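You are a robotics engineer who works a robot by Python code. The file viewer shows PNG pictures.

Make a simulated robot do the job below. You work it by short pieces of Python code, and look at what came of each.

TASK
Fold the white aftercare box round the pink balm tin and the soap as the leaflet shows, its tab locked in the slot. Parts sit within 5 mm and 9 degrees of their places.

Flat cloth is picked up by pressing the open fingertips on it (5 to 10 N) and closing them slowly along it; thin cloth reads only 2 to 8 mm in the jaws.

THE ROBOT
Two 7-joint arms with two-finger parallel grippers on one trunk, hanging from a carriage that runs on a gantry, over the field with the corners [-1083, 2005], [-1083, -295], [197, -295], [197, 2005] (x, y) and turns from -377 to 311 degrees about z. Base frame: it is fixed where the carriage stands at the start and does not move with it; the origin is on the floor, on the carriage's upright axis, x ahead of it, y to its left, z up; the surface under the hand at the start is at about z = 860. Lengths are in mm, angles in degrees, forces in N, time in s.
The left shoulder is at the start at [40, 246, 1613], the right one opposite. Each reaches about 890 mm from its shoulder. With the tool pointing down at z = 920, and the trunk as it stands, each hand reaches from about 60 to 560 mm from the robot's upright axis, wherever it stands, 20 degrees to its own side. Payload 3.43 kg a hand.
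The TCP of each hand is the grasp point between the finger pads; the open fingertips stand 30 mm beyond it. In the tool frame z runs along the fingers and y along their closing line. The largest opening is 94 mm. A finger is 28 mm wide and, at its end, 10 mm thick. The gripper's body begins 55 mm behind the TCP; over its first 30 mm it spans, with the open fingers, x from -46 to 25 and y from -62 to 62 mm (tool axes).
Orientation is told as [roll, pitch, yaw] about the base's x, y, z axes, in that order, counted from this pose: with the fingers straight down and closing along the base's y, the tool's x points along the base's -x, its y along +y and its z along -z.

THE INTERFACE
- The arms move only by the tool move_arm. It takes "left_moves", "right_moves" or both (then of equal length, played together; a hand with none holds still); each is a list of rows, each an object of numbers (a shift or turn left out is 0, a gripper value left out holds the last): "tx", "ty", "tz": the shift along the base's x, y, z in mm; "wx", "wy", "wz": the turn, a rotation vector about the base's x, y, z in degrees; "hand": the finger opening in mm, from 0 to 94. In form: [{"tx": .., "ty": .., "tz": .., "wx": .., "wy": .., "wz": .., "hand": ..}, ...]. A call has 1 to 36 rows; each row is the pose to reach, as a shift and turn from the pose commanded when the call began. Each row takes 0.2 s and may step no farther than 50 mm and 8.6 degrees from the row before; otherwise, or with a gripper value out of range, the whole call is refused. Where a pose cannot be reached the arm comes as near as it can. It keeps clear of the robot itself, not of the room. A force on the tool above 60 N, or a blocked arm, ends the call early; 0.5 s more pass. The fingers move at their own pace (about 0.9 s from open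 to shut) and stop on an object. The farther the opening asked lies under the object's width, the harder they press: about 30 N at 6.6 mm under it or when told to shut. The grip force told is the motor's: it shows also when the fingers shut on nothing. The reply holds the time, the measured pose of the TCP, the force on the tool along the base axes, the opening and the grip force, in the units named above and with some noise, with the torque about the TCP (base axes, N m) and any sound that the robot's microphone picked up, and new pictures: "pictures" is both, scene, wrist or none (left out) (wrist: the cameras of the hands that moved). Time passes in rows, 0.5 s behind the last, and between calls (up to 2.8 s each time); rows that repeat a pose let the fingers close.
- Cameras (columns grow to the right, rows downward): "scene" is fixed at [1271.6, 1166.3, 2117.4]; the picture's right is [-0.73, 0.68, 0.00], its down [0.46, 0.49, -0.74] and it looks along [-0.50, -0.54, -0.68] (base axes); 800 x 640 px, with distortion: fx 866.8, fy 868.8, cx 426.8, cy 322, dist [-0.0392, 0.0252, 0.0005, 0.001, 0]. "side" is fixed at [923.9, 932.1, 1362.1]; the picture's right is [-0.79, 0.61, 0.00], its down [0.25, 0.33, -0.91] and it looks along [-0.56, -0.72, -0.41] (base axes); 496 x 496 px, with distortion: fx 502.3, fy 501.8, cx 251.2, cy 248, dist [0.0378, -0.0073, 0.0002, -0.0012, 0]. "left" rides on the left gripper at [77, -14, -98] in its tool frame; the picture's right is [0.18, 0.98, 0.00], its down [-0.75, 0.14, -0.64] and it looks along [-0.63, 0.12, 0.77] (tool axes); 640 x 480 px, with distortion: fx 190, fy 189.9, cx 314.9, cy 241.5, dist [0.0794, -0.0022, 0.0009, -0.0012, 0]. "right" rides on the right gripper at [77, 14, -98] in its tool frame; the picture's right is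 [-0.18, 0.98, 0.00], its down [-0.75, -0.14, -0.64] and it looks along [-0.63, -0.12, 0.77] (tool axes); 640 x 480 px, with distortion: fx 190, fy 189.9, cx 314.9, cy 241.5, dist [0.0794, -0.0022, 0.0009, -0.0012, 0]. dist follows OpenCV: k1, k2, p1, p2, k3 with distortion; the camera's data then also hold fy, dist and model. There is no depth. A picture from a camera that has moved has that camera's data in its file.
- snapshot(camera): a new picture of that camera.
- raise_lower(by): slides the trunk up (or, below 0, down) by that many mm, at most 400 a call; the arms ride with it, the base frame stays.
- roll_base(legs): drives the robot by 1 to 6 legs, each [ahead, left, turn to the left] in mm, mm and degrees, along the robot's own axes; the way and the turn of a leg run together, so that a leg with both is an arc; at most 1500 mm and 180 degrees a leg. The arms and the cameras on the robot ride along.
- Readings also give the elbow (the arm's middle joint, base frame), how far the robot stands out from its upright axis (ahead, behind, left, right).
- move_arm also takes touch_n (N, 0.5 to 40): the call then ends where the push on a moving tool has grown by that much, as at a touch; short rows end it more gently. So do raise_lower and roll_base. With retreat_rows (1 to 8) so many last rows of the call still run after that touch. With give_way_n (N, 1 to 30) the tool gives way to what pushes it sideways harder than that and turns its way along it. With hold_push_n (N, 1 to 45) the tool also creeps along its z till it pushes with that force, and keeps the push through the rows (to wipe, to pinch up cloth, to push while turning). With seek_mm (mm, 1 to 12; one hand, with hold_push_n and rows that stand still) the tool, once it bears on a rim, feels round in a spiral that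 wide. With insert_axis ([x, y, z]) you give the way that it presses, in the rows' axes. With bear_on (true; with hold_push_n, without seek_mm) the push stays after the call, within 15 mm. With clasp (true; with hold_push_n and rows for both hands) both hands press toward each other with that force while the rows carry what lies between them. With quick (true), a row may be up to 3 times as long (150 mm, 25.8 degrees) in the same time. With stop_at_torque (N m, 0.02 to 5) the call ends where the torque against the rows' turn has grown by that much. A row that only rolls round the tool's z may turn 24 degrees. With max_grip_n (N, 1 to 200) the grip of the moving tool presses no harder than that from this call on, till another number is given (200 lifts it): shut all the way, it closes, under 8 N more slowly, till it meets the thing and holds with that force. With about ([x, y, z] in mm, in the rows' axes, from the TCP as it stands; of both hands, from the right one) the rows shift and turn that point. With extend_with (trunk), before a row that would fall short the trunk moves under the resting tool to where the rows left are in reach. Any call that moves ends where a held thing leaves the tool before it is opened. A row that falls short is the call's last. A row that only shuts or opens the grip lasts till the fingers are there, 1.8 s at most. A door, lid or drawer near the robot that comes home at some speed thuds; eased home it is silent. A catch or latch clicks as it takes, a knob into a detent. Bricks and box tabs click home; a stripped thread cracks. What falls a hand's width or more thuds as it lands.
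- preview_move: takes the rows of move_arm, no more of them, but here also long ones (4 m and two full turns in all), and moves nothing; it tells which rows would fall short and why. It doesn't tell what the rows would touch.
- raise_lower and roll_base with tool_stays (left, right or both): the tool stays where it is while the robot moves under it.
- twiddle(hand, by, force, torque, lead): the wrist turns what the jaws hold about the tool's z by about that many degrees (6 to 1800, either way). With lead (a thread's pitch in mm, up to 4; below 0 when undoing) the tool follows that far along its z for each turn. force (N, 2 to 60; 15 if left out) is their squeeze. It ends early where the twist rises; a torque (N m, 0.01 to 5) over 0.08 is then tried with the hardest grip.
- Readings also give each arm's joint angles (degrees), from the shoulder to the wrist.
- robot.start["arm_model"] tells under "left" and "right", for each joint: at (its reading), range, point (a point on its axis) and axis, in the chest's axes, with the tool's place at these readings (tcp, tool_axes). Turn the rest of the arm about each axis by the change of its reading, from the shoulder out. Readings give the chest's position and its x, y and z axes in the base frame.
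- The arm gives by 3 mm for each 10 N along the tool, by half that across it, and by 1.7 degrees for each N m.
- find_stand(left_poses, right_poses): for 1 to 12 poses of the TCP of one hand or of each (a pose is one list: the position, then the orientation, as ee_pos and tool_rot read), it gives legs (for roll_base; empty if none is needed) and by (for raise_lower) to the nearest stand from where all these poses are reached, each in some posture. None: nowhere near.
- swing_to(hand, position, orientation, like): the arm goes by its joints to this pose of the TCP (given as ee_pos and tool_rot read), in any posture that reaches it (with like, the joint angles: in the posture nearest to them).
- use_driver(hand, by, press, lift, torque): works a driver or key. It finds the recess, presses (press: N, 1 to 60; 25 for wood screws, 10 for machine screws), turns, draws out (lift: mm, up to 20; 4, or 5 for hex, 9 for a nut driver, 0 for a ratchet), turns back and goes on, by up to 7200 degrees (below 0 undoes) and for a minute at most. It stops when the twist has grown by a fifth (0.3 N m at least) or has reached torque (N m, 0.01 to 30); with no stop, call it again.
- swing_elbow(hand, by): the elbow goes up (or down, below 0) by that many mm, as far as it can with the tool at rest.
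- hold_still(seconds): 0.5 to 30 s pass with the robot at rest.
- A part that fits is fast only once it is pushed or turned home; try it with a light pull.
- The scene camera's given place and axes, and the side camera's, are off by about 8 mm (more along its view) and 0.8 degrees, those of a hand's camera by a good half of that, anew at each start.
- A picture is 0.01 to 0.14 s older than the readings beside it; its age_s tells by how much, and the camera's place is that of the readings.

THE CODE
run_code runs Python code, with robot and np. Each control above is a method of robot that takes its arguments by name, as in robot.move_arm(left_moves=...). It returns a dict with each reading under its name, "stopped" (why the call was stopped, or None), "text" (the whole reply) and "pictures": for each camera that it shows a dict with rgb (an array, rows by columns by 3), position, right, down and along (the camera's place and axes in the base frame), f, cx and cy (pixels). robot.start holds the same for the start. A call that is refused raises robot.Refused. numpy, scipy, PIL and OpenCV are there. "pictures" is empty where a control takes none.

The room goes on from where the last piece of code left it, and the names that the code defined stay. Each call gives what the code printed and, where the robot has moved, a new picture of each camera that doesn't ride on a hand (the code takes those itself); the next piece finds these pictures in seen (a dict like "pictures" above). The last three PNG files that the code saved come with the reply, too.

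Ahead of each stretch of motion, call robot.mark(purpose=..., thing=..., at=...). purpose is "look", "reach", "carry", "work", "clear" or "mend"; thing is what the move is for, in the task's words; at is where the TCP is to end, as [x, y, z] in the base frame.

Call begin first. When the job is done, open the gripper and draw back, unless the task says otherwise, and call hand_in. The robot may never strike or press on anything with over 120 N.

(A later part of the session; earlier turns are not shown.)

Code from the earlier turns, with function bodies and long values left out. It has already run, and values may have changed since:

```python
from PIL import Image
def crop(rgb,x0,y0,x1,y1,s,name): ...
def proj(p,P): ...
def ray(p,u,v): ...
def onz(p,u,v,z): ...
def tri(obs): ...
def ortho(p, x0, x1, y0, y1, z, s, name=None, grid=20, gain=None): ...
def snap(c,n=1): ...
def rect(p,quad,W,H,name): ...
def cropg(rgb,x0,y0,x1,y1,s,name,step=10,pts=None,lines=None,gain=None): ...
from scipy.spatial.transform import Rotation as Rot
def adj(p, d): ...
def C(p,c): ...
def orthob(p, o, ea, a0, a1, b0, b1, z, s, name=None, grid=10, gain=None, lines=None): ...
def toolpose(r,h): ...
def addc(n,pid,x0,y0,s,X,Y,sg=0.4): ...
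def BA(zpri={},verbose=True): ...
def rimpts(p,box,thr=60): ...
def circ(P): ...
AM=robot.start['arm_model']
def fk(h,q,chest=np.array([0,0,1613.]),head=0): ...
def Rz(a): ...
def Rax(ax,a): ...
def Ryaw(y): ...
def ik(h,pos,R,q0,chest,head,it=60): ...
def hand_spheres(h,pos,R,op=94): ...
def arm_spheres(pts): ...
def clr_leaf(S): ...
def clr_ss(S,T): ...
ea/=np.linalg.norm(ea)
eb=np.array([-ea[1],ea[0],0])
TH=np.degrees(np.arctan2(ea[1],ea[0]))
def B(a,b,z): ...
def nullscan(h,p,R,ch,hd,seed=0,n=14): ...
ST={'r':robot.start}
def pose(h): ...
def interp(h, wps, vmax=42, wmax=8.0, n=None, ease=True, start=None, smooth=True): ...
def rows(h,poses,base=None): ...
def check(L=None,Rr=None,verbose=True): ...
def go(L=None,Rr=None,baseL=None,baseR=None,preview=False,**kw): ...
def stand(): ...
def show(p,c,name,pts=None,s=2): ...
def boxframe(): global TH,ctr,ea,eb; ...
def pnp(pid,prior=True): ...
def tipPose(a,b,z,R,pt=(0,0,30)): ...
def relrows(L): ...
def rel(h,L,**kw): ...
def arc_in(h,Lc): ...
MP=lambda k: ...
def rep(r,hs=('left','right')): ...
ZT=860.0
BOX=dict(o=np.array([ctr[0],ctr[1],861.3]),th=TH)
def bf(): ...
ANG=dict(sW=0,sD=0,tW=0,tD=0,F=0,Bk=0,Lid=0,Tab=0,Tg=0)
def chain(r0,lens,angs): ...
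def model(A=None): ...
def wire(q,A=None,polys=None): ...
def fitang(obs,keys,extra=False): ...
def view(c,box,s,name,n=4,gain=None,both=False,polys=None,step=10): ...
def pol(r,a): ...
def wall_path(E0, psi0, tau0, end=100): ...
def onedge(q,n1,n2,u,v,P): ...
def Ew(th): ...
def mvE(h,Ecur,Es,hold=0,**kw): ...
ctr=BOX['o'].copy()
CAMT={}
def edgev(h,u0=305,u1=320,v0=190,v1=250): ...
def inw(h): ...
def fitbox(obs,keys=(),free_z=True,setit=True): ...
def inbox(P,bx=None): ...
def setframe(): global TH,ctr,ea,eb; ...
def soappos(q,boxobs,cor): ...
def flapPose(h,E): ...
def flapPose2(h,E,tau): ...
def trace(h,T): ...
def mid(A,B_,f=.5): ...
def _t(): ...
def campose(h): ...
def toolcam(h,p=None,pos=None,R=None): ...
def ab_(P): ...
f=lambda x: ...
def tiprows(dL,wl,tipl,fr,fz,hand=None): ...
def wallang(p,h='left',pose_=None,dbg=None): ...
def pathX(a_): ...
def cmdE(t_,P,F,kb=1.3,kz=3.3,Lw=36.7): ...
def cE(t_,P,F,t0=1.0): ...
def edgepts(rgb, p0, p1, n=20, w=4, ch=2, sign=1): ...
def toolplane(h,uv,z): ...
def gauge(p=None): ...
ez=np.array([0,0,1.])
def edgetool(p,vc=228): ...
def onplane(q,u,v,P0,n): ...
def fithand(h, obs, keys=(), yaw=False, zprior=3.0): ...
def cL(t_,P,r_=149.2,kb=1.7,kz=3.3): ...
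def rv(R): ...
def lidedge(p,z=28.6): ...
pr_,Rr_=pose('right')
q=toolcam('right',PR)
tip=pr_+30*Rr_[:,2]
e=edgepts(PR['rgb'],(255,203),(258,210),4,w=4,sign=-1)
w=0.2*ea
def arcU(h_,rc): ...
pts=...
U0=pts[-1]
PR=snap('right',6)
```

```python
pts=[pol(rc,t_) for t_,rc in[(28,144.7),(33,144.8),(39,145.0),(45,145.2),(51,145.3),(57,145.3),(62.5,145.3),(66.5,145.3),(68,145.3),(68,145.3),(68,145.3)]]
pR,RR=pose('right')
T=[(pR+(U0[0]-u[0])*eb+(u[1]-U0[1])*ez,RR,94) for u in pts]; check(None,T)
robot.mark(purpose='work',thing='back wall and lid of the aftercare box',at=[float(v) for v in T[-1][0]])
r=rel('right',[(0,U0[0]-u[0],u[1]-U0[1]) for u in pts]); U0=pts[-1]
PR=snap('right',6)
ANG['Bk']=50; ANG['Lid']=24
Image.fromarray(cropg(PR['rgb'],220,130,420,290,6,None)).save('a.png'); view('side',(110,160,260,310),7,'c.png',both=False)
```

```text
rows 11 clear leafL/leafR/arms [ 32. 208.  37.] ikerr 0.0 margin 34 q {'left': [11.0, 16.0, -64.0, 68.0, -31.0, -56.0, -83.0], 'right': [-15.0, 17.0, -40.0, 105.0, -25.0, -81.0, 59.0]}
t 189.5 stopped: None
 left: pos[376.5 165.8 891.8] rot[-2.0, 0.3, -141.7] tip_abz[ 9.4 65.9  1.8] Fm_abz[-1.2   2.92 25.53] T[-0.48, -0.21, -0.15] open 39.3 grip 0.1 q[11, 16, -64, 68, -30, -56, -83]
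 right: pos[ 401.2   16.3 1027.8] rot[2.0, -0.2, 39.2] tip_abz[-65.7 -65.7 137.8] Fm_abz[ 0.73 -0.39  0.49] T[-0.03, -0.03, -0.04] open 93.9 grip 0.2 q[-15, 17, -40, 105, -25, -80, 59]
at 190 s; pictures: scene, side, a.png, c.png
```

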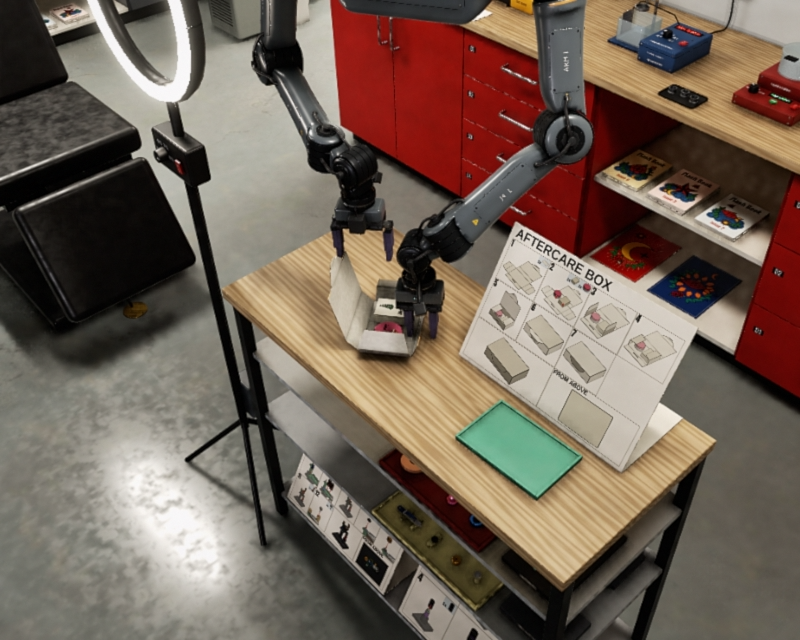

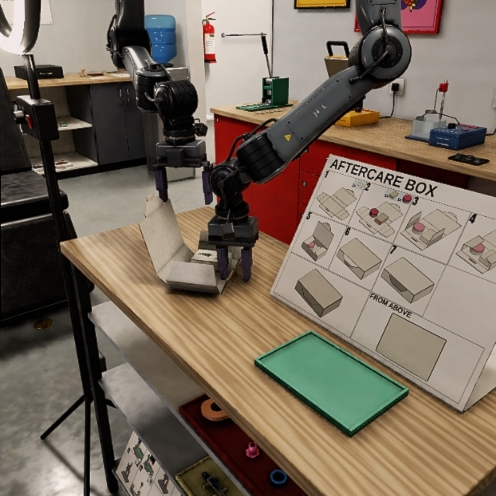

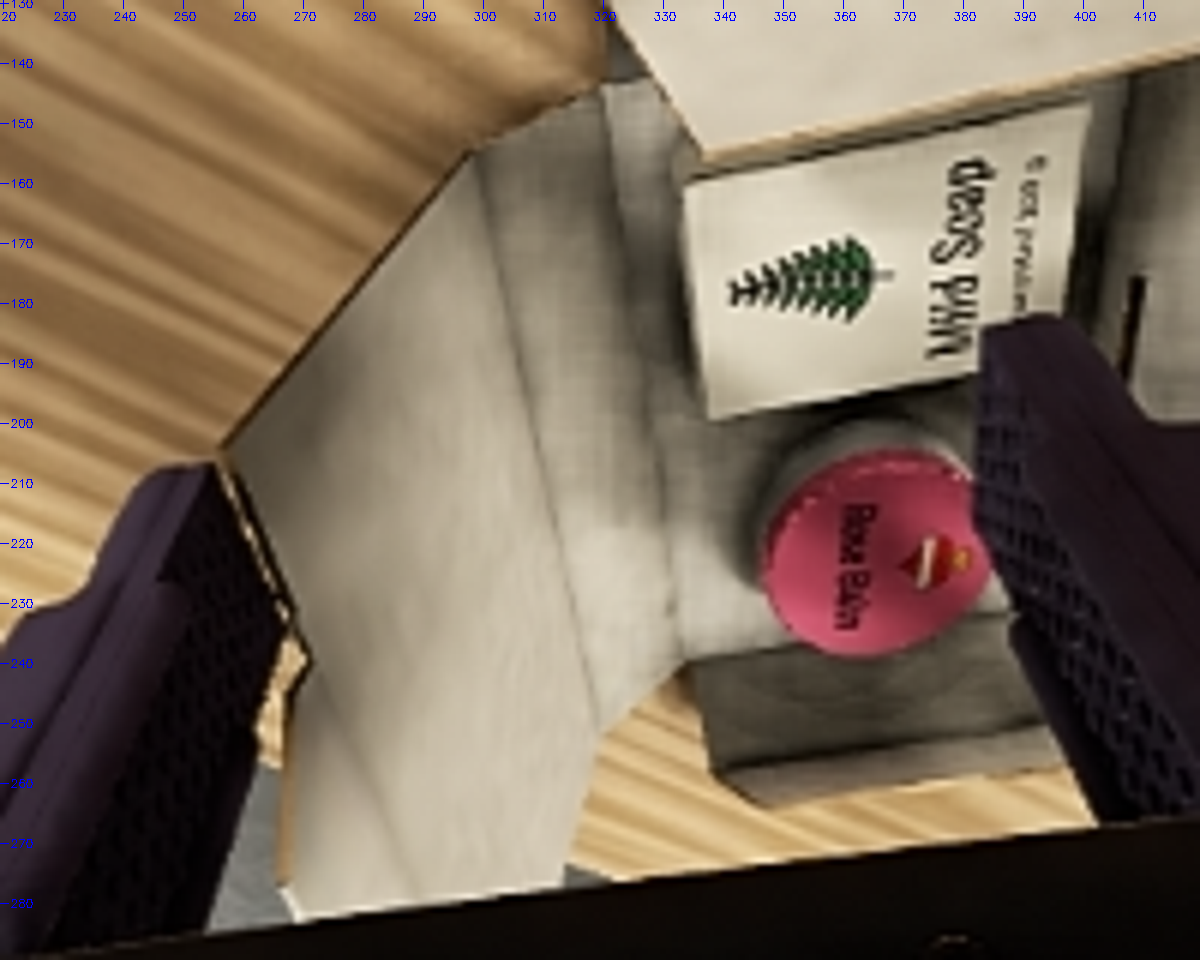

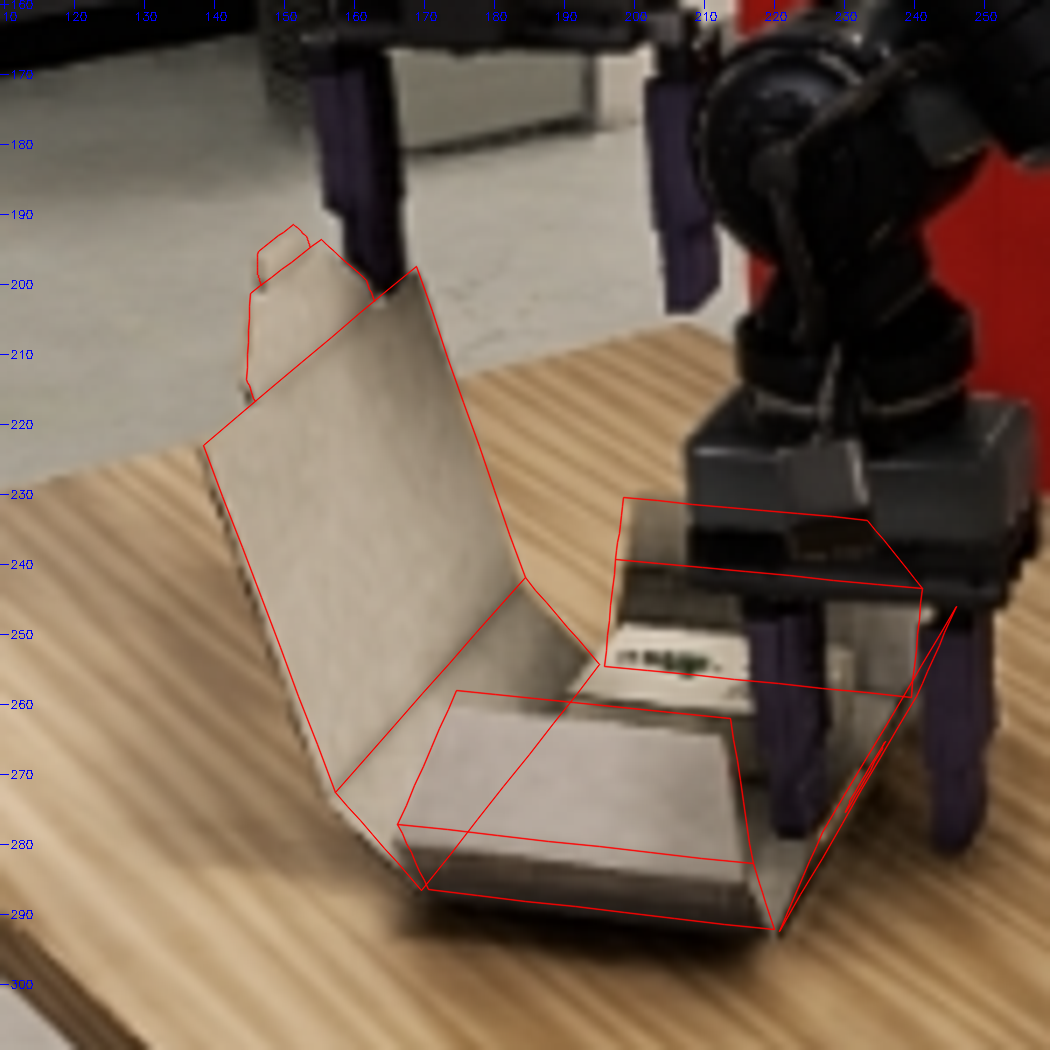

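```python
pts=[pol(rc,t_) for t_,rc in[(70.5,144.0),(74,141.5),(77.5,138.5),(80,136),(81,135),(81,135),(81,135)]]
robot.mark(purpose='work',thing='back wall and lid of the aftercare box',at=[float(v) for v in pose('right')[0]+(U0[0]-pts[-1][0])*eb+(pts[-1][1]-U0[1])*ez])
r=rel('right',[(0,U0[0]-u[0],u[1]-U0[1]) for u in pts]); U0=pts[-1]
PR=snap('right',6)
ANG['Bk']=62; ANG['Lid']=26
Image.fromarray(cropg(PR['rgb'],220,130,420,290,6,None)).save('a.png'); view('side',(110,160,260,310),7,'c.png',both=False)
```

```text
t 191.0 stopped: None
 left: pos[376.7 165.7 891.8] rot[-2.0, 0.4, -141.6] tip_abz[ 9.5 65.7  1.8] Fm_abz[-1.17  3.03 25.24] T[-0.45, -0.2, -0.16] open 39.5 grip 0.1 q[11, 16, -64, 68, -30, -56, -83]
 right: pos[ 379.1   42.3 1025.7] rot[2.0, -0.2, 39.2] tip_abz[-66.5 -31.6 135.7] Fm_abz[ 0.01 -1.09  0.18] T[-0.04, -0.03, 0.0] open 93.9 grip 0.1 q[-12, 16, -47, 102, -21, -81, 61]
at 191 s; pictures: scene, side, a.png, c.png
```

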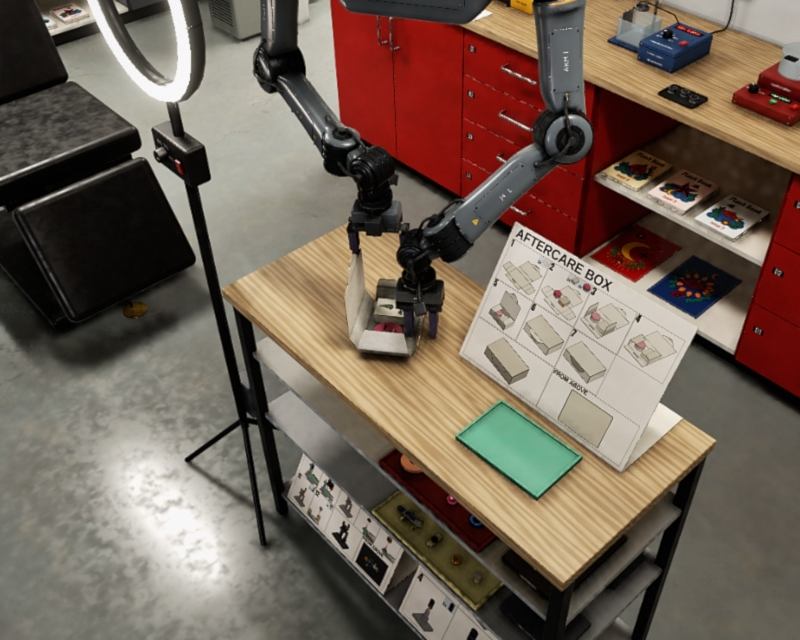

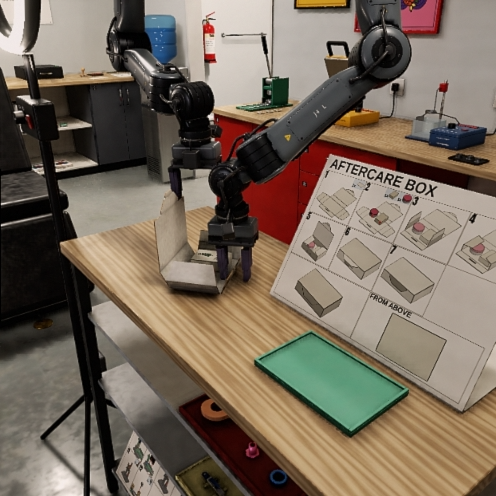

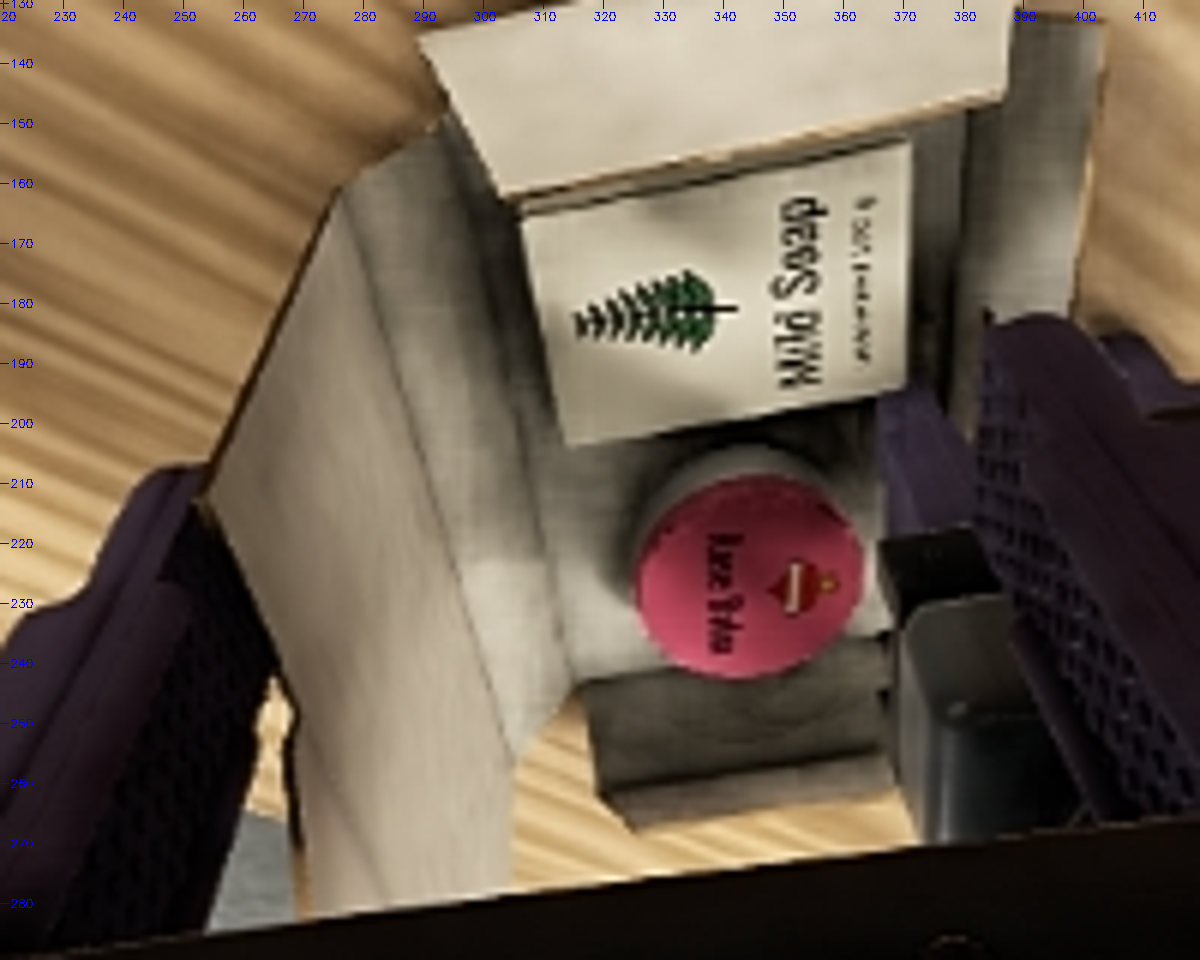

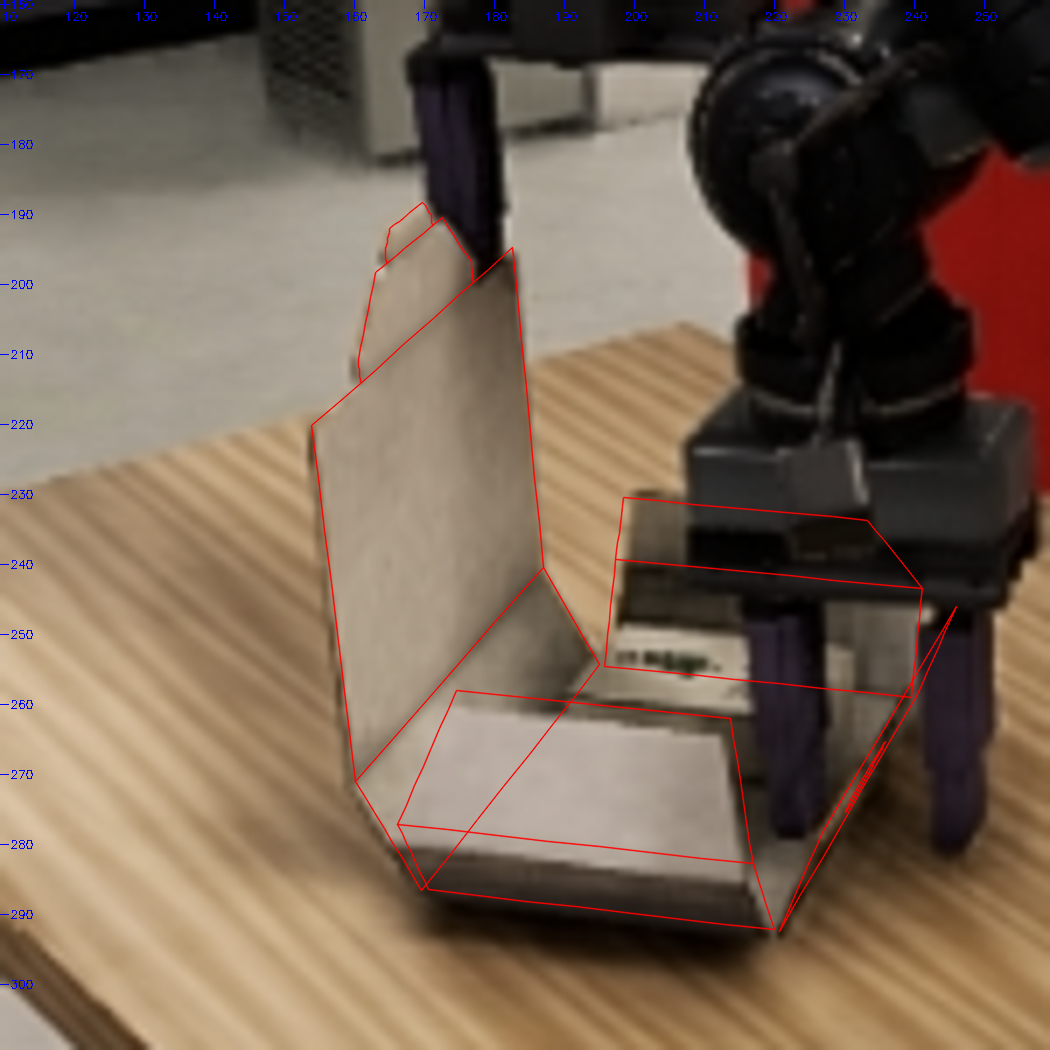

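```python
ANG['Bk']=60; ANG['Lid']=28; ANG['F']=68
Image.fromarray(cropg(PR['rgb'],235,140,335,290,8,None)).save('a.png')
x=fithand('right',[('b2S',253.9,212.6),('b1S',276.2,160.8),('b1T',305.0,257.0),('t0B',316.0,243.5),('tb0S',269.2,248.5),((-11.5,-40.3,23.8),313.5,203.8),((-65,39.7,23.8),371,153.3)],keys=('Bk','Lid'),yaw=True)
print(onplane(CAMT['right'],252.5,212.5,np.array([0,-46.0,0]),np.array([0,1,0.])).round(1))
```

```text
right offset [0.3 2.7 3.8 0.5] true tip [-66.1 -29.  139.6] {'Bk': np.float64(63.9), 'Lid': np.float64(24.4)} res [-0.5 -0.7  0.1  0.9  0.3  1.6 -0.6 -0.   0.4 -0.6  0.1  0.8  0.3 -0.4]
[ 14.4 -46.   20.3]
at 191 s; pictures: a.png
```

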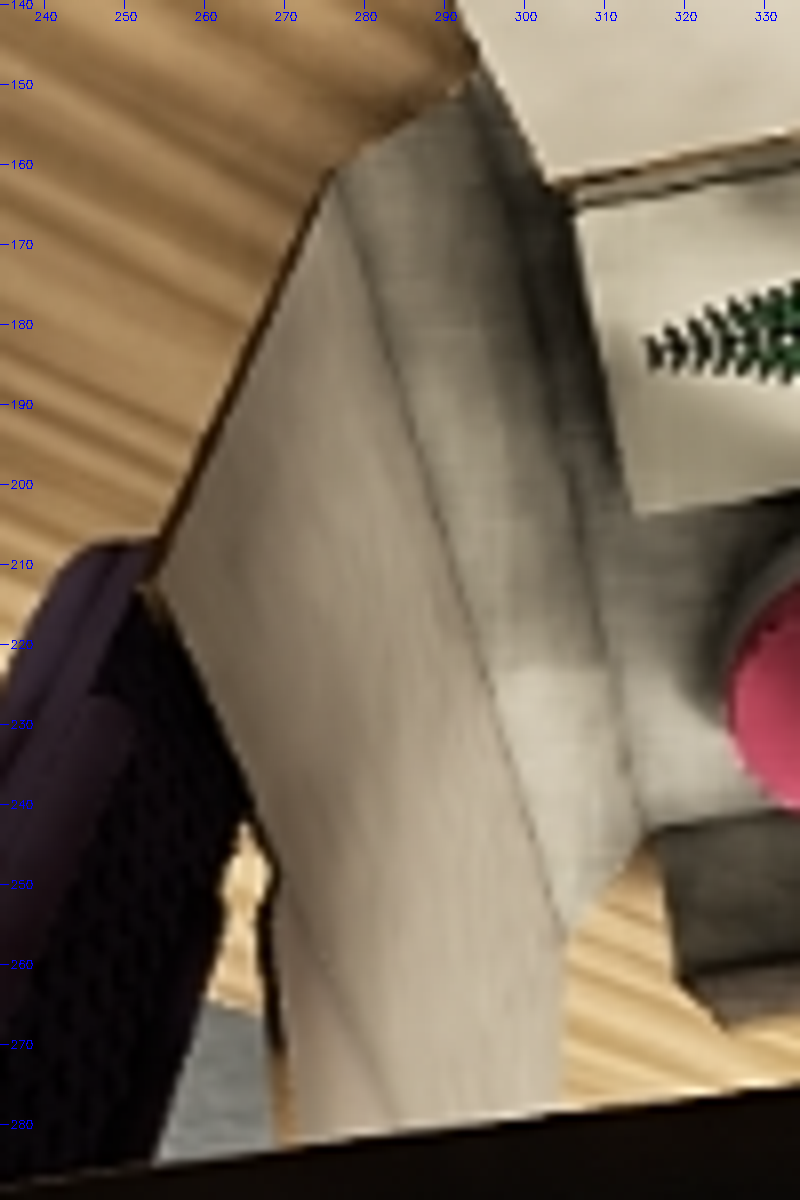

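```python
pr_,Rr_=pose('right'); OFFR=np.array([0.9,0.5,2.5])
def RT(tilt,lean): return Rax(ea,-lean)@Rax(eb,-tilt)@Ryaw(TH)
def lowcorner(a_,b_,z_,R,op): return tipPose(a_-OFFR[0],b_-OFFR[1],z_-OFFR[2],R,(13.5,-op/2,30))
W=[(5,-1.5,-78.5,-44.5,136.3),(13,-0.5,-77,-46,136),(21,0.7,-75,-48,136),(29,1.9,-73,-50,136),(36.5,3,-69,-51.5,136.3),(43,4,-61,-52,137.2),(47,4.7,-50,-52,138.5),(48,5,-41,-52,139.5),(48,5,-38,-52,139.8)]
Rr=[]
for tl,ln,a_,b_,z_ in W:
    R=RT(tl,ln); Rr.append((lowcorner(a_,b_,z_,R,24),R,24))
for x_ in Rr: print(inbox(x_[0]+x_[1]@[-13.5,-12,30]).round(1),inbox(x_[0]+x_[1]@[0,0,30]).round(1))
check(None,Rr); trace('right',Rr); go(None,Rr,preview=True)
```

```text
[-52.5 -45.1 134.9] [-66. -33. 134.]
[-51.6 -46.6 138.3] [-64.7 -34.5 135.3]
[-50.7 -48.4 141.9] [-63.3 -36.4 136.9]
[-50.3 -50.1 145.3] [-62.1 -38.3 138.3]
[-48.2 -51.2 148.5] [-59.  -39.6 139.9]
[-42.2 -51.2 151.8] [-52.  -39.9 141.7]
[-32.5 -50.9 154.4] [-41.7 -39.7 143.6]
[-23.8 -50.8 155.7] [-32.9 -39.7 144.6]
[-20.8 -50.8 156. ] [-29.9 -39.7 144.9]
rows 9 clear leafL/leafR/arms [ 32. 200.  20.] ikerr 14.3 margin 0 q {'left': [11.0, 16.0, -64.0, 68.0, -30.0, -56.0, -83.0], 'right': [51.0, -1.0, -147.0, 97.0, -12.0, -93.0, 149.0]}
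[-6, 22, -58, 104, -15, -77, 67] 0.0 [ 385. -325. 1296.]
[8, 29, -82, 106, 1, -74, 74] 0.1 [ 459. -320. 1312.]
[25, 27, -108, 105, 20, -75, 78] 0.0 [ 520. -277. 1330.]
[38, 18, -132, 103, 37, -79, 84] 0.0 [ 552. -207. 1348.]
[47, 7, -147, 100, 39, -86, 100] 14.3 [ 557. -132. 1369.]
[50, 2, -147, 100, -3, -91, 141] 0.6 [ 554.  -99. 1382.]
[50, 0, -147, 97, -12, -94, 149] 0.1 [ 547.  -89. 1382.]
[50, -1, -147, 97, -12, -94, 149] 0.1 [ 548.  -86. 1384.]
[51, -1, -147, 97, -12, -93, 149] 0.0 [ 549.  -86. 1385.]
every row is in reach
at 191 s; pictures: scene, side
```

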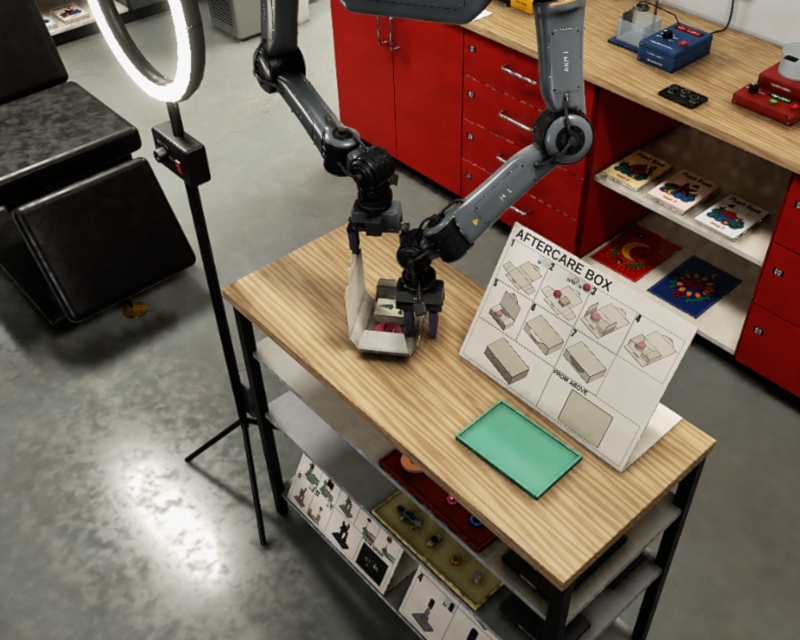

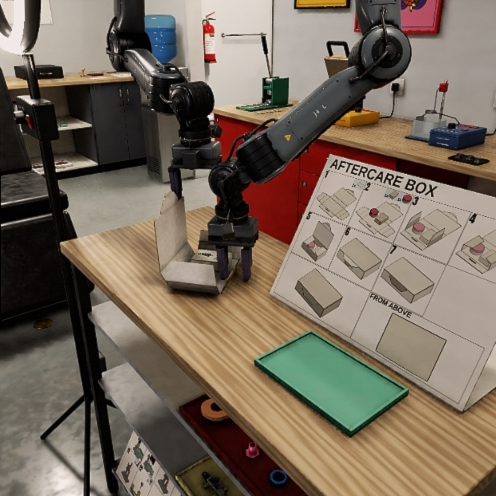

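```python
print({h:AM[h]['range'] for h in AM})
def family(h,pos,R,ch=None,hd=None,n=60,seed=0):
    if ch is None: ch,hd=stand()
    rg=np.array(AM[h]['range']); rs=np.random.RandomState(seed); out=[]
    for i in range(n):
        q0=rg[:,0]+(rg[:,1]-rg[:,0])*(0.1+0.8*rs.rand(7)); q,e,pts=ik(h,pos,R,q0,ch,hd,80)
        if e<0.5: out.append((q,pts[3],np.minimum(q-rg[:,0],rg[:,1]-q).min()))
    out.sort(key=lambda x:x[0][2]); return out
for nm,(p_,R_) in(('now',pose('right')),('end48',Rr[-1][:2]),('end35',(lowcorner(-38,-52,139,RT(35,5),24),RT(35,5)))):
    print(nm)
    last=None
    for q,el,m in family('right',p_,R_):
        if last is None or np.abs(q-last).max()>9: print('  ',q.round().astype(int).tolist(),el.round(),round(m)); last=q
```

```text
{'left': [[-66.0, 170.0], [-23.0, 147.0], [-147.0, 147.0], [2.0, 144.0], [-84.0, 84.0], [-115.0, 115.0], [-172.0, 172.0]], 'right': [[-66.0, 170.0], [-23.0, 147.0], [-147.0, 147.0], [2.0, 144.0], [-84.0, 84.0], [-115.0, 115.0], [-172.0, 172.0]]}
now
   [34, 20, -93, 97, -66, -54, 147] [ 549. -210. 1346.] 18
   [24, 21, -80, 97, -68, -60, 138] [ 513. -237. 1322.] 16
   [13, 20, -66, 97, -69, -68, 125] [ 466. -262. 1303.] 15
   [4, 18, -56, 98, -64, -74, 111] [ 422. -279. 1292.] 20
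   [-17, 8, -51, 101, 40, -80, 2] [ 293. -291. 1290.] 31
   [-16, 11, -51, 102, 26, -81, 17] [ 307. -303. 1291.] 34
   [-3, 17, -50, 99, -55, -78, 97] [ 391. -291. 1288.] 29
   [-13, 15, -48, 103, -9, -81, 50] [ 333. -314. 1291.] 34
   [-12, 16, -47, 102, -21, -81, 61] [ 343. -311. 1290.] 34
   [-23, -8, -40, 97, 68, -70, -40] [ 220. -227. 1305.] 15
   [-28, -20, -29, 97, 68, -60, -56] [ 174. -179. 1332.] 3
end48
   [51, -1, -147, 97, -11, -93, 149] [ 549.  -86. 1385.] 0
   [48, 0, -140, 95, -38, -94, 169] [ 540.  -91. 1375.] 3
   [44, -1, -135, 91, -62, -95, -172] [ 523.  -93. 1361.] 0
   [42, -2, -133, 88, -75, -96, -162] [ 512.  -94. 1353.] 9
   [11, 16, -113, 86, 84, -49, 26] [ 427. -258. 1290.] 0
   [1, 18, -99, 88, 77, -39, 20] [ 389. -291. 1288.] 7
   [-7, 18, -87, 89, 71, -32, 15] [ 354. -310. 1290.] 13
   [-17, 15, -72, 91, 62, -23, 8] [ 303. -327. 1298.] 22
   [-25, 12, -61, 92, 55, -17, 2] [ 261. -330. 1308.] 29
   [-33, 6, -49, 94, 46, -11, -5] [ 213. -324. 1323.] 29
   [-40, -2, -37, 95, 34, -6, -14] [ 161. -304. 1346.] 21
   [-47, -13, -24, 96, 19, -2, -25] [ 113. -262. 1376.] 10
   [-50, -22, -15, 97, 9, 0, -33] [  92. -226. 1396.] 1
end35
   [53, -8, -139, 94, -73, -72, -155] [ 530.  -40. 1403.] 8
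   [40, 13, -137, 98, 52, -81, 74] [ 547. -176. 1349.] 10
   [46, 13, -136, 101, 15, -83, 109] [ 571. -159. 1373.] 11
   [36, 14, -134, 96, 63, -79, 60] [ 531. -189. 1336.] 13
   [50, 0, -132, 95, -65, -78, -172] [ 548.  -81. 1387.] 0
   [49, 5, -130, 98, -52, -81, 172] [ 559. -108. 1382.] 0
   [30, 15, -128, 94, 71, -75, 48] [ 510. -209. 1321.] 13
   [23, 17, -119, 94, 74, -69, 37] [ 485. -234. 1308.] 10
   [8, 19, -99, 94, 72, -58, 21] [ 424. -280. 1292.] 12
   [-9, 17, -77, 96, 64, -45, 7] [ 342. -312. 1290.] 20
   [-25, 9, -56, 97, 54, -34, -6] [ 250. -315. 1306.] 30
   [-35, -1, -41, 99, 43, -26, -17] [ 182. -293. 1330.] 22
   [-42, -12, -30, 100, 33, -21, -27] [ 132. -257. 1359.] 11
   [-47, -22, -21, 101, 24, -17, -36] [ 101. -217. 1386.] 1
at 191 s; pictures: none, as the robot has not moved
```

```python
import inspect
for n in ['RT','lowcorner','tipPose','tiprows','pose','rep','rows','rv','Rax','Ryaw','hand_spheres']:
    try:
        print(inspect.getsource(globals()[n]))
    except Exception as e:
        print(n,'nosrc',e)
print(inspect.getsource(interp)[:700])
print(AM['right']['range'], ANG, BOX, ctr, ZT)
view('side',(110,130,280,320),5,'v_side.png',both=False)
p=snap('scene',4); Image.fromarray(p['rgb']).save('v_scene.png')
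p=snap('right',4); Image.fromarray(p['rgb']).resize((1280,960),Image.BICUBIC).save('v_r.png')
```

```text
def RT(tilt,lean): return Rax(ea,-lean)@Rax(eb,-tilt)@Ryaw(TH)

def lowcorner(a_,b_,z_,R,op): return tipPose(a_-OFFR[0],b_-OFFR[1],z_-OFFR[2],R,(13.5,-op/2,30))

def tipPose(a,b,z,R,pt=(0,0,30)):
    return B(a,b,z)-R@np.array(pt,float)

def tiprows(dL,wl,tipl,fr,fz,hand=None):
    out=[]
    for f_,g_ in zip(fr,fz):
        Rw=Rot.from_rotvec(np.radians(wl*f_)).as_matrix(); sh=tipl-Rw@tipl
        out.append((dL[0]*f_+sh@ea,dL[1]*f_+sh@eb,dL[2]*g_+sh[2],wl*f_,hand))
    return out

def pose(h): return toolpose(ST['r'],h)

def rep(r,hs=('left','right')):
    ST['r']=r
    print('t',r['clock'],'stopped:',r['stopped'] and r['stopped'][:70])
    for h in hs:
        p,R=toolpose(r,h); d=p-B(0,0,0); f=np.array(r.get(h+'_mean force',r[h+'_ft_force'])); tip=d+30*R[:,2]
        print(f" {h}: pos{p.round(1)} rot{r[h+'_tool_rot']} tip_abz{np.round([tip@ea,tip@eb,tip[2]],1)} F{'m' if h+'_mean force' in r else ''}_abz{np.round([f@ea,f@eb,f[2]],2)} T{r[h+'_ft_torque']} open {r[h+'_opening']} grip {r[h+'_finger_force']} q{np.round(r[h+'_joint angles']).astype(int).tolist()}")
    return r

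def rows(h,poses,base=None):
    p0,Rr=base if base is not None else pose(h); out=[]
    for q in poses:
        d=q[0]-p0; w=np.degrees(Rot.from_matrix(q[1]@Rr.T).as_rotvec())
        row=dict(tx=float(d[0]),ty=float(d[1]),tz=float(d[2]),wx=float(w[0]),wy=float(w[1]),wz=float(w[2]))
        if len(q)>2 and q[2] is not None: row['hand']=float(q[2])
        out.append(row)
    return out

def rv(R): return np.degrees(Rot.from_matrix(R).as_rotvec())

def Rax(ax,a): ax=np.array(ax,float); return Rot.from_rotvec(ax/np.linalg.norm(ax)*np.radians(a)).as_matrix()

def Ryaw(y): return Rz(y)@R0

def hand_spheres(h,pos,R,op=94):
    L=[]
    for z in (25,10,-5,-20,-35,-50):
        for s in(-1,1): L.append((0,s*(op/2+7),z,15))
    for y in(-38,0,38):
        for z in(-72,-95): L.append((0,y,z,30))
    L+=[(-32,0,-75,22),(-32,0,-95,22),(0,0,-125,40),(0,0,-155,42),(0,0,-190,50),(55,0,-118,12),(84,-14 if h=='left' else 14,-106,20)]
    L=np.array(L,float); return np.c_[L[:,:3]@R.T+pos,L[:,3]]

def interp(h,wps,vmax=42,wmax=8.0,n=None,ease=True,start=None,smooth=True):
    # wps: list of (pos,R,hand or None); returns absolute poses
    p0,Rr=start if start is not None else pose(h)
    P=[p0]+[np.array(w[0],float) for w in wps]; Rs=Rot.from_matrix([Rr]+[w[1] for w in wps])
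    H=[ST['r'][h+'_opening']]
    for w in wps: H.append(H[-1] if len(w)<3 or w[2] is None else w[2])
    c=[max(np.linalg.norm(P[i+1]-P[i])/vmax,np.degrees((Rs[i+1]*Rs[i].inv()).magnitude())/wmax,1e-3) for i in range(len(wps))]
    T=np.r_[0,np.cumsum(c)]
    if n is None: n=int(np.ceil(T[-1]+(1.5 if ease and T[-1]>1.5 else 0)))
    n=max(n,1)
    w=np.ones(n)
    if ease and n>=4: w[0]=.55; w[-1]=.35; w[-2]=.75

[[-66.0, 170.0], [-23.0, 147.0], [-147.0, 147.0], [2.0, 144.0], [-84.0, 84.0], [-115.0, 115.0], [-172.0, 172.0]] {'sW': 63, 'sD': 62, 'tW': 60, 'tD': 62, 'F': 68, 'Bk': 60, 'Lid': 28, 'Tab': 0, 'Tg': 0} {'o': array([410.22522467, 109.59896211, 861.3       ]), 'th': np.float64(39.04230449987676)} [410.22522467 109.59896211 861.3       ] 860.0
at 191 s; pictures: v_side.png, v_scene.png, v_r.png
```

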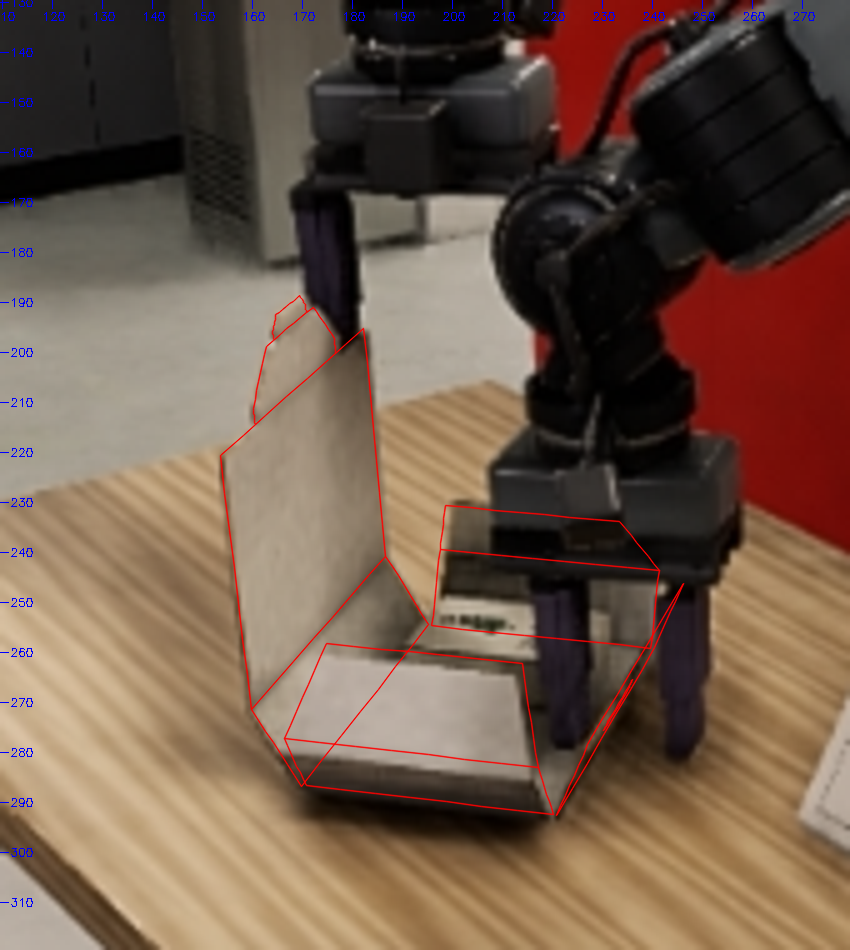

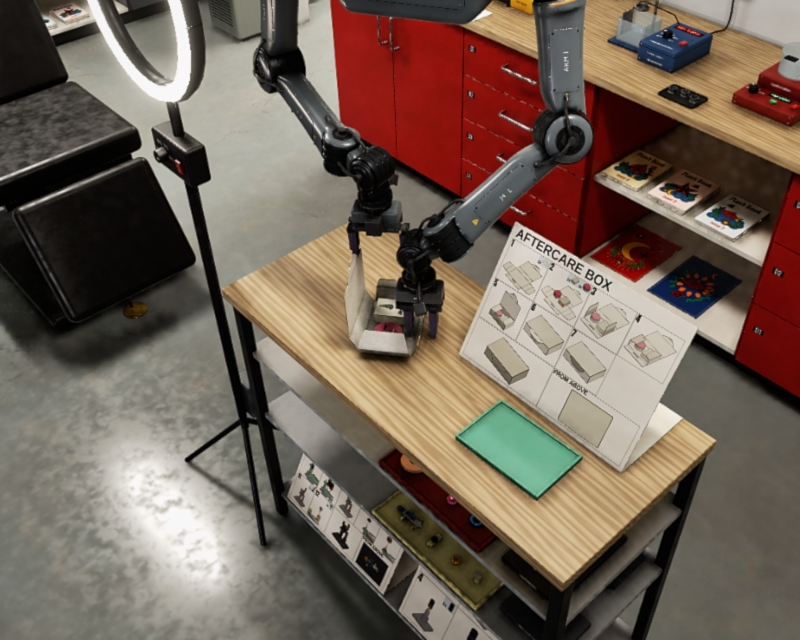

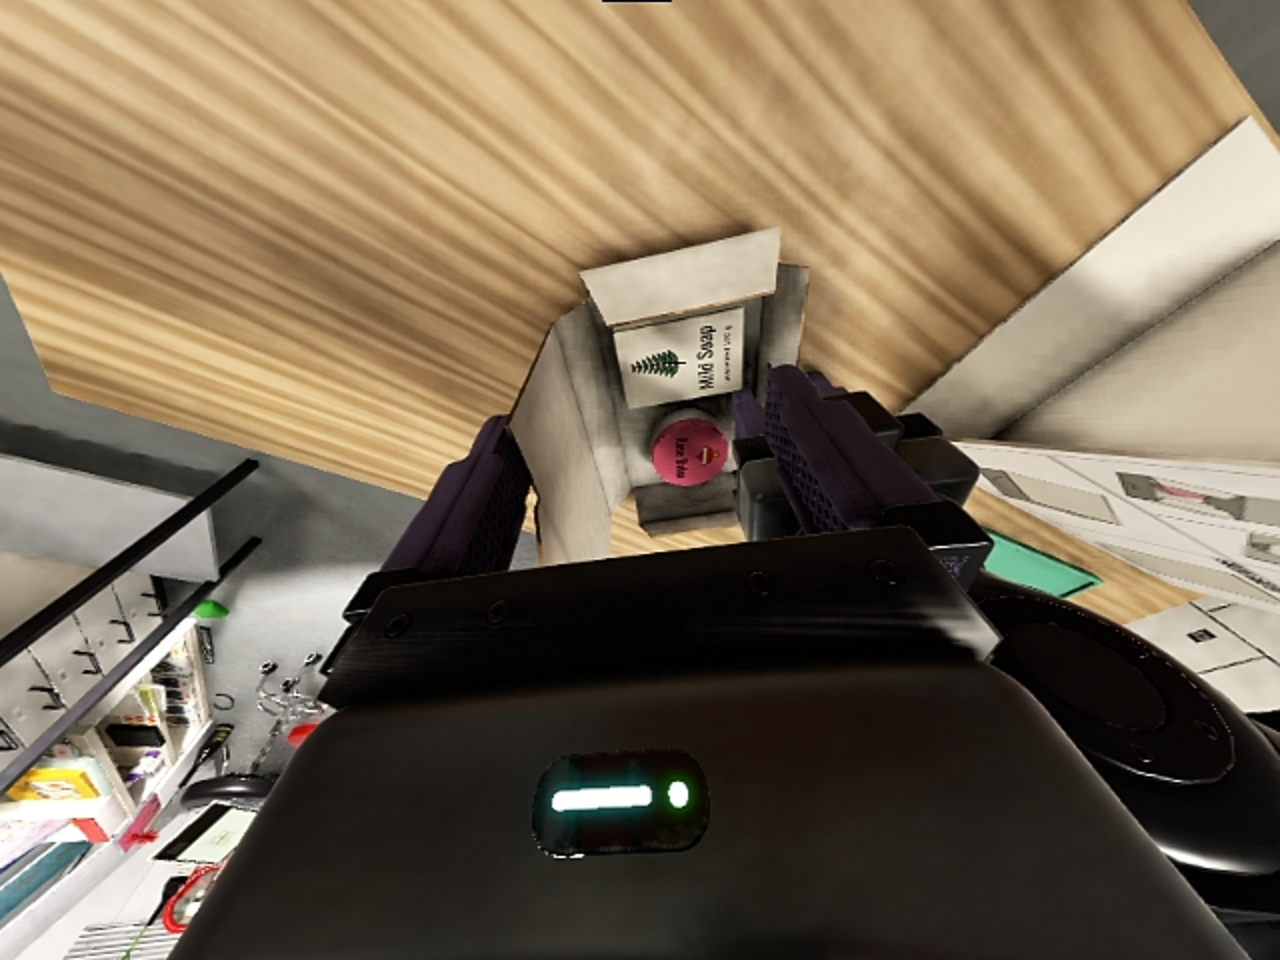

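```python
ch,hd=stand(); q00=np.array(ST['r']['right_joint angles'])
def simq(h,T,q=None,sub=2):
    q=np.array(ST['r'][h+'_joint angles']) if q is None else q.copy(); out=[]
    p0,Rp=pose(h)
    for x in T:
        for k in range(1,sub+1):
            f=k/sub; Rk=Rot.from_rotvec(Rot.from_matrix(x[1]@Rp.T).as_rotvec()*f).as_matrix()@Rp
            q,e,pts=ik(h,p0+(x[0]-p0)*f,Rk,q,ch,hd,25)
        p0,Rp=x[0],x[1]; out.append((q.copy(),e,pts[3]))
    return out
for lb in (0,10,15,20,25,30):
  for T_ in (40,48):
    n=12; T=[]
    for i in range(1,n+1):
        f=i/n; t=T_*(f*f*(3-2*f)); ln=-2+7*f-lb*np.sin(np.pi*f**0.7)
        R=RT(t,ln); T.append((lowcorner(-79+41*f,-78+26*f,138.2+1.6*f,R,24),R))
    o=simq('right',T); print(lb,T_,o[-1][0].round(),o[-1][2].round(),round(max(x[1] for x in o),1),'mid',o[5][0].round())
```

```text
0 40 [  49.    6. -147.   98.   34.  -87.  103.] [ 561. -123. 1376.] 12.6 mid [ 21.  30. -99. 106.  15. -74.  75.]
0 48 [  51.   -1. -147.   97.  -12.  -93.  149.] [ 549.  -86. 1385.] 179.6 mid [  28.   28. -113.  106.   26.  -74.   76.]
10 40 [  1.  19. -93.  93.  72. -47.  17.] [ 392. -295. 1289.] 0.0 mid [ -6.  32. -69. 109.  19. -60.  48.]
10 48 [ -4.  18. -91.  89.  73. -34.  17.] [ 367. -304. 1289.] 0.0 mid [ -4.  32. -75. 108.  30. -56.  44.]
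15 40 [-15.  16. -72.  95.  62. -35.   5.] [ 313. -321. 1295.] 0.1 mid [-20.  27. -51. 110.  10. -54.  40.]
15 48 [-19.  15. -70.  91.  61. -22.   7.] [ 293. -328. 1300.] 0.1 mid [-20.  28. -54. 109.  18. -49.  36.]
20 40 [-27.   9. -55.  96.  52. -26.  -5.] [ 243. -322. 1310.] 0.0 mid [-30.  19. -34. 110.  -2. -49.  35.]
20 48 [-31.   8. -52.  93.  48. -13.  -3.] [ 225. -327. 1319.] 0.0 mid [-31.  20. -36. 110.   4. -44.  31.]
25 40 [-36.   0. -42.  98.  42. -19. -14.] [ 183. -304. 1333.] 0.0 mid [-36.   9. -20. 109. -16. -47.  30.]
25 48 [-40.  -1. -38.  95.  35.  -6. -13.] [ 166. -306. 1343.] 0.0 mid [-38.  10. -22. 110. -11. -42.  27.]
30 40 [-43.  -9. -31.  99.  31. -15. -23.] [ 136. -273. 1358.] 0.0 mid [-38.  -0.  -8. 108. -30. -46.  28.]
30 48 [-46. -11. -26.  96.  23.  -2. -23.] [ 123. -273. 1369.] 0.0 mid [-40.   0.  -9. 108. -26. -40.  25.]
at 191 s; pictures: none, as the robot has not moved
```

```python
p0,Rp=pose('right'); c0=inbox(p0+Rp@np.array([13.5,0,30]))+[0,0,1.3]+OFFR; print(c0)
def path(f):
    t=48*(f*f*(3-2*f)); ln=-2+9*f-20*np.sin(np.pi*f**0.7); R=RT(t,ln); g=f*f*(3-2*f)
    a_=c0[0]+(-38-c0[0])*min(1,f*0.6+g*0.4); b_=c0[1]+(-40.5-c0[1])*g; z_=c0[2]+(138.5-c0[2])*g+12*np.sin(np.radians(-ln))*min(1,f*3)-1.5*np.sin(np.pi*f)
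    return tipPose(a_-OFFR[0],b_-OFFR[1],z_-OFFR[2],R,(13.5,0,30)),R
fs=np.linspace(0,1,400); Ps=[path(f) for f in fs]
s=np.r_[0,np.cumsum([np.linalg.norm(rv(Ps[i+1][1]@Ps[i][1].T)) for i in range(399)])]; print(s[-1])
w=np.ones(12); w[0]=.6; w[-1]=.45; w[-2]=.8
ff=np.interp(np.cumsum(w)/w.sum()*s[-1],s,fs)
Rr=[(*path(f),24) for f in ff]
for x in Rr:
    print([ (inbox(x[0]+x[1]@np.array([13.5,-op/2,30]))+[0,0,1.3]+OFFR).round(1) for op in (94,24)])
trace('right',Rr); check(None,Rr); go(None,Rr,preview=True)
```

```text
[-79.06368056 -31.15412495 138.17133405]
71.4090282609185
[array([-78.5, -77.9, 133.3]), array([-78.5, -43.1, 136.9])]
[array([-76.4, -77.3, 128.4]), array([-76.4, -43.1, 135.9])]
[array([-72.2, -77. , 125.5]), array([-72.2, -43.6, 135.9])]
[array([-67.2, -77.9, 125.5]), array([-67.2, -44.8, 136.8])]
[array([-62.6, -79.4, 126. ]), array([-62.6, -46.1, 136.8])]
[array([-58.3, -81.1, 127.2]), array([-58.3, -47.4, 136.8])]
[array([-54.2, -82.8, 128.9]), array([-54.2, -48.7, 136.9])]
[array([-50.2, -84.5, 131.2]), array([-50.2, -50. , 137.1])]
[array([-46.3, -85.9, 134. ]), array([-46.3, -51.1, 137.4])]
[array([-42.5, -87. , 137.4]), array([-42.5, -52. , 137.8])]
[array([-39.5, -87.3, 140.7]), array([-39.5, -52.4, 138.2])]
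[array([-38. , -87.1, 142.8]), array([-38. , -52.4, 138.5])]
[-16, 14, -40, 103, -25, -78, 58] 0.0 [ 322. -315. 1292.]
[-21, 11, -31, 104, -31, -72, 54] 0.1 [ 291. -318. 1297.]
[-23, 13, -29, 106, -32, -64, 54] 0.0 [ 287. -334. 1303.]
[-24, 19, -35, 108, -19, -56, 51] 0.0 [ 304. -364. 1311.]
[-23, 23, -43, 109, -3, -51, 44] 0.0 [ 315. -381. 1318.]
[-23, 25, -50, 108, 13, -46, 36] 0.0 [ 318. -385. 1320.]
[-23, 24, -55, 106, 27, -40, 28] 0.0 [ 313. -382. 1319.]
[-23, 22, -59, 104, 37, -34, 21] 0.0 [ 305. -374. 1316.]
[-23, 20, -62, 100, 45, -28, 15] 0.1 [ 295. -362. 1312.]
[-23, 17, -64, 96, 52, -23, 10] 0.0 [ 285. -347. 1308.]
[-22, 14, -65, 92, 57, -20, 5] 0.0 [ 278. -333. 1304.]
[-22, 12, -65, 90, 59, -19, 2] 0.0 [ 273. -324. 1302.]
rows 12 clear leafL/leafR/arms [ 32. 201.  19.] ikerr 0.1 margin 25 q {'left': [11.0, 16.0, -64.0, 68.0, -30.0, -56.0, -83.0], 'right': [-22.0, 12.0, -65.0, 90.0, 59.0, -19.0, 2.0]}
every row is in reach
at 191 s; pictures: scene, side
```

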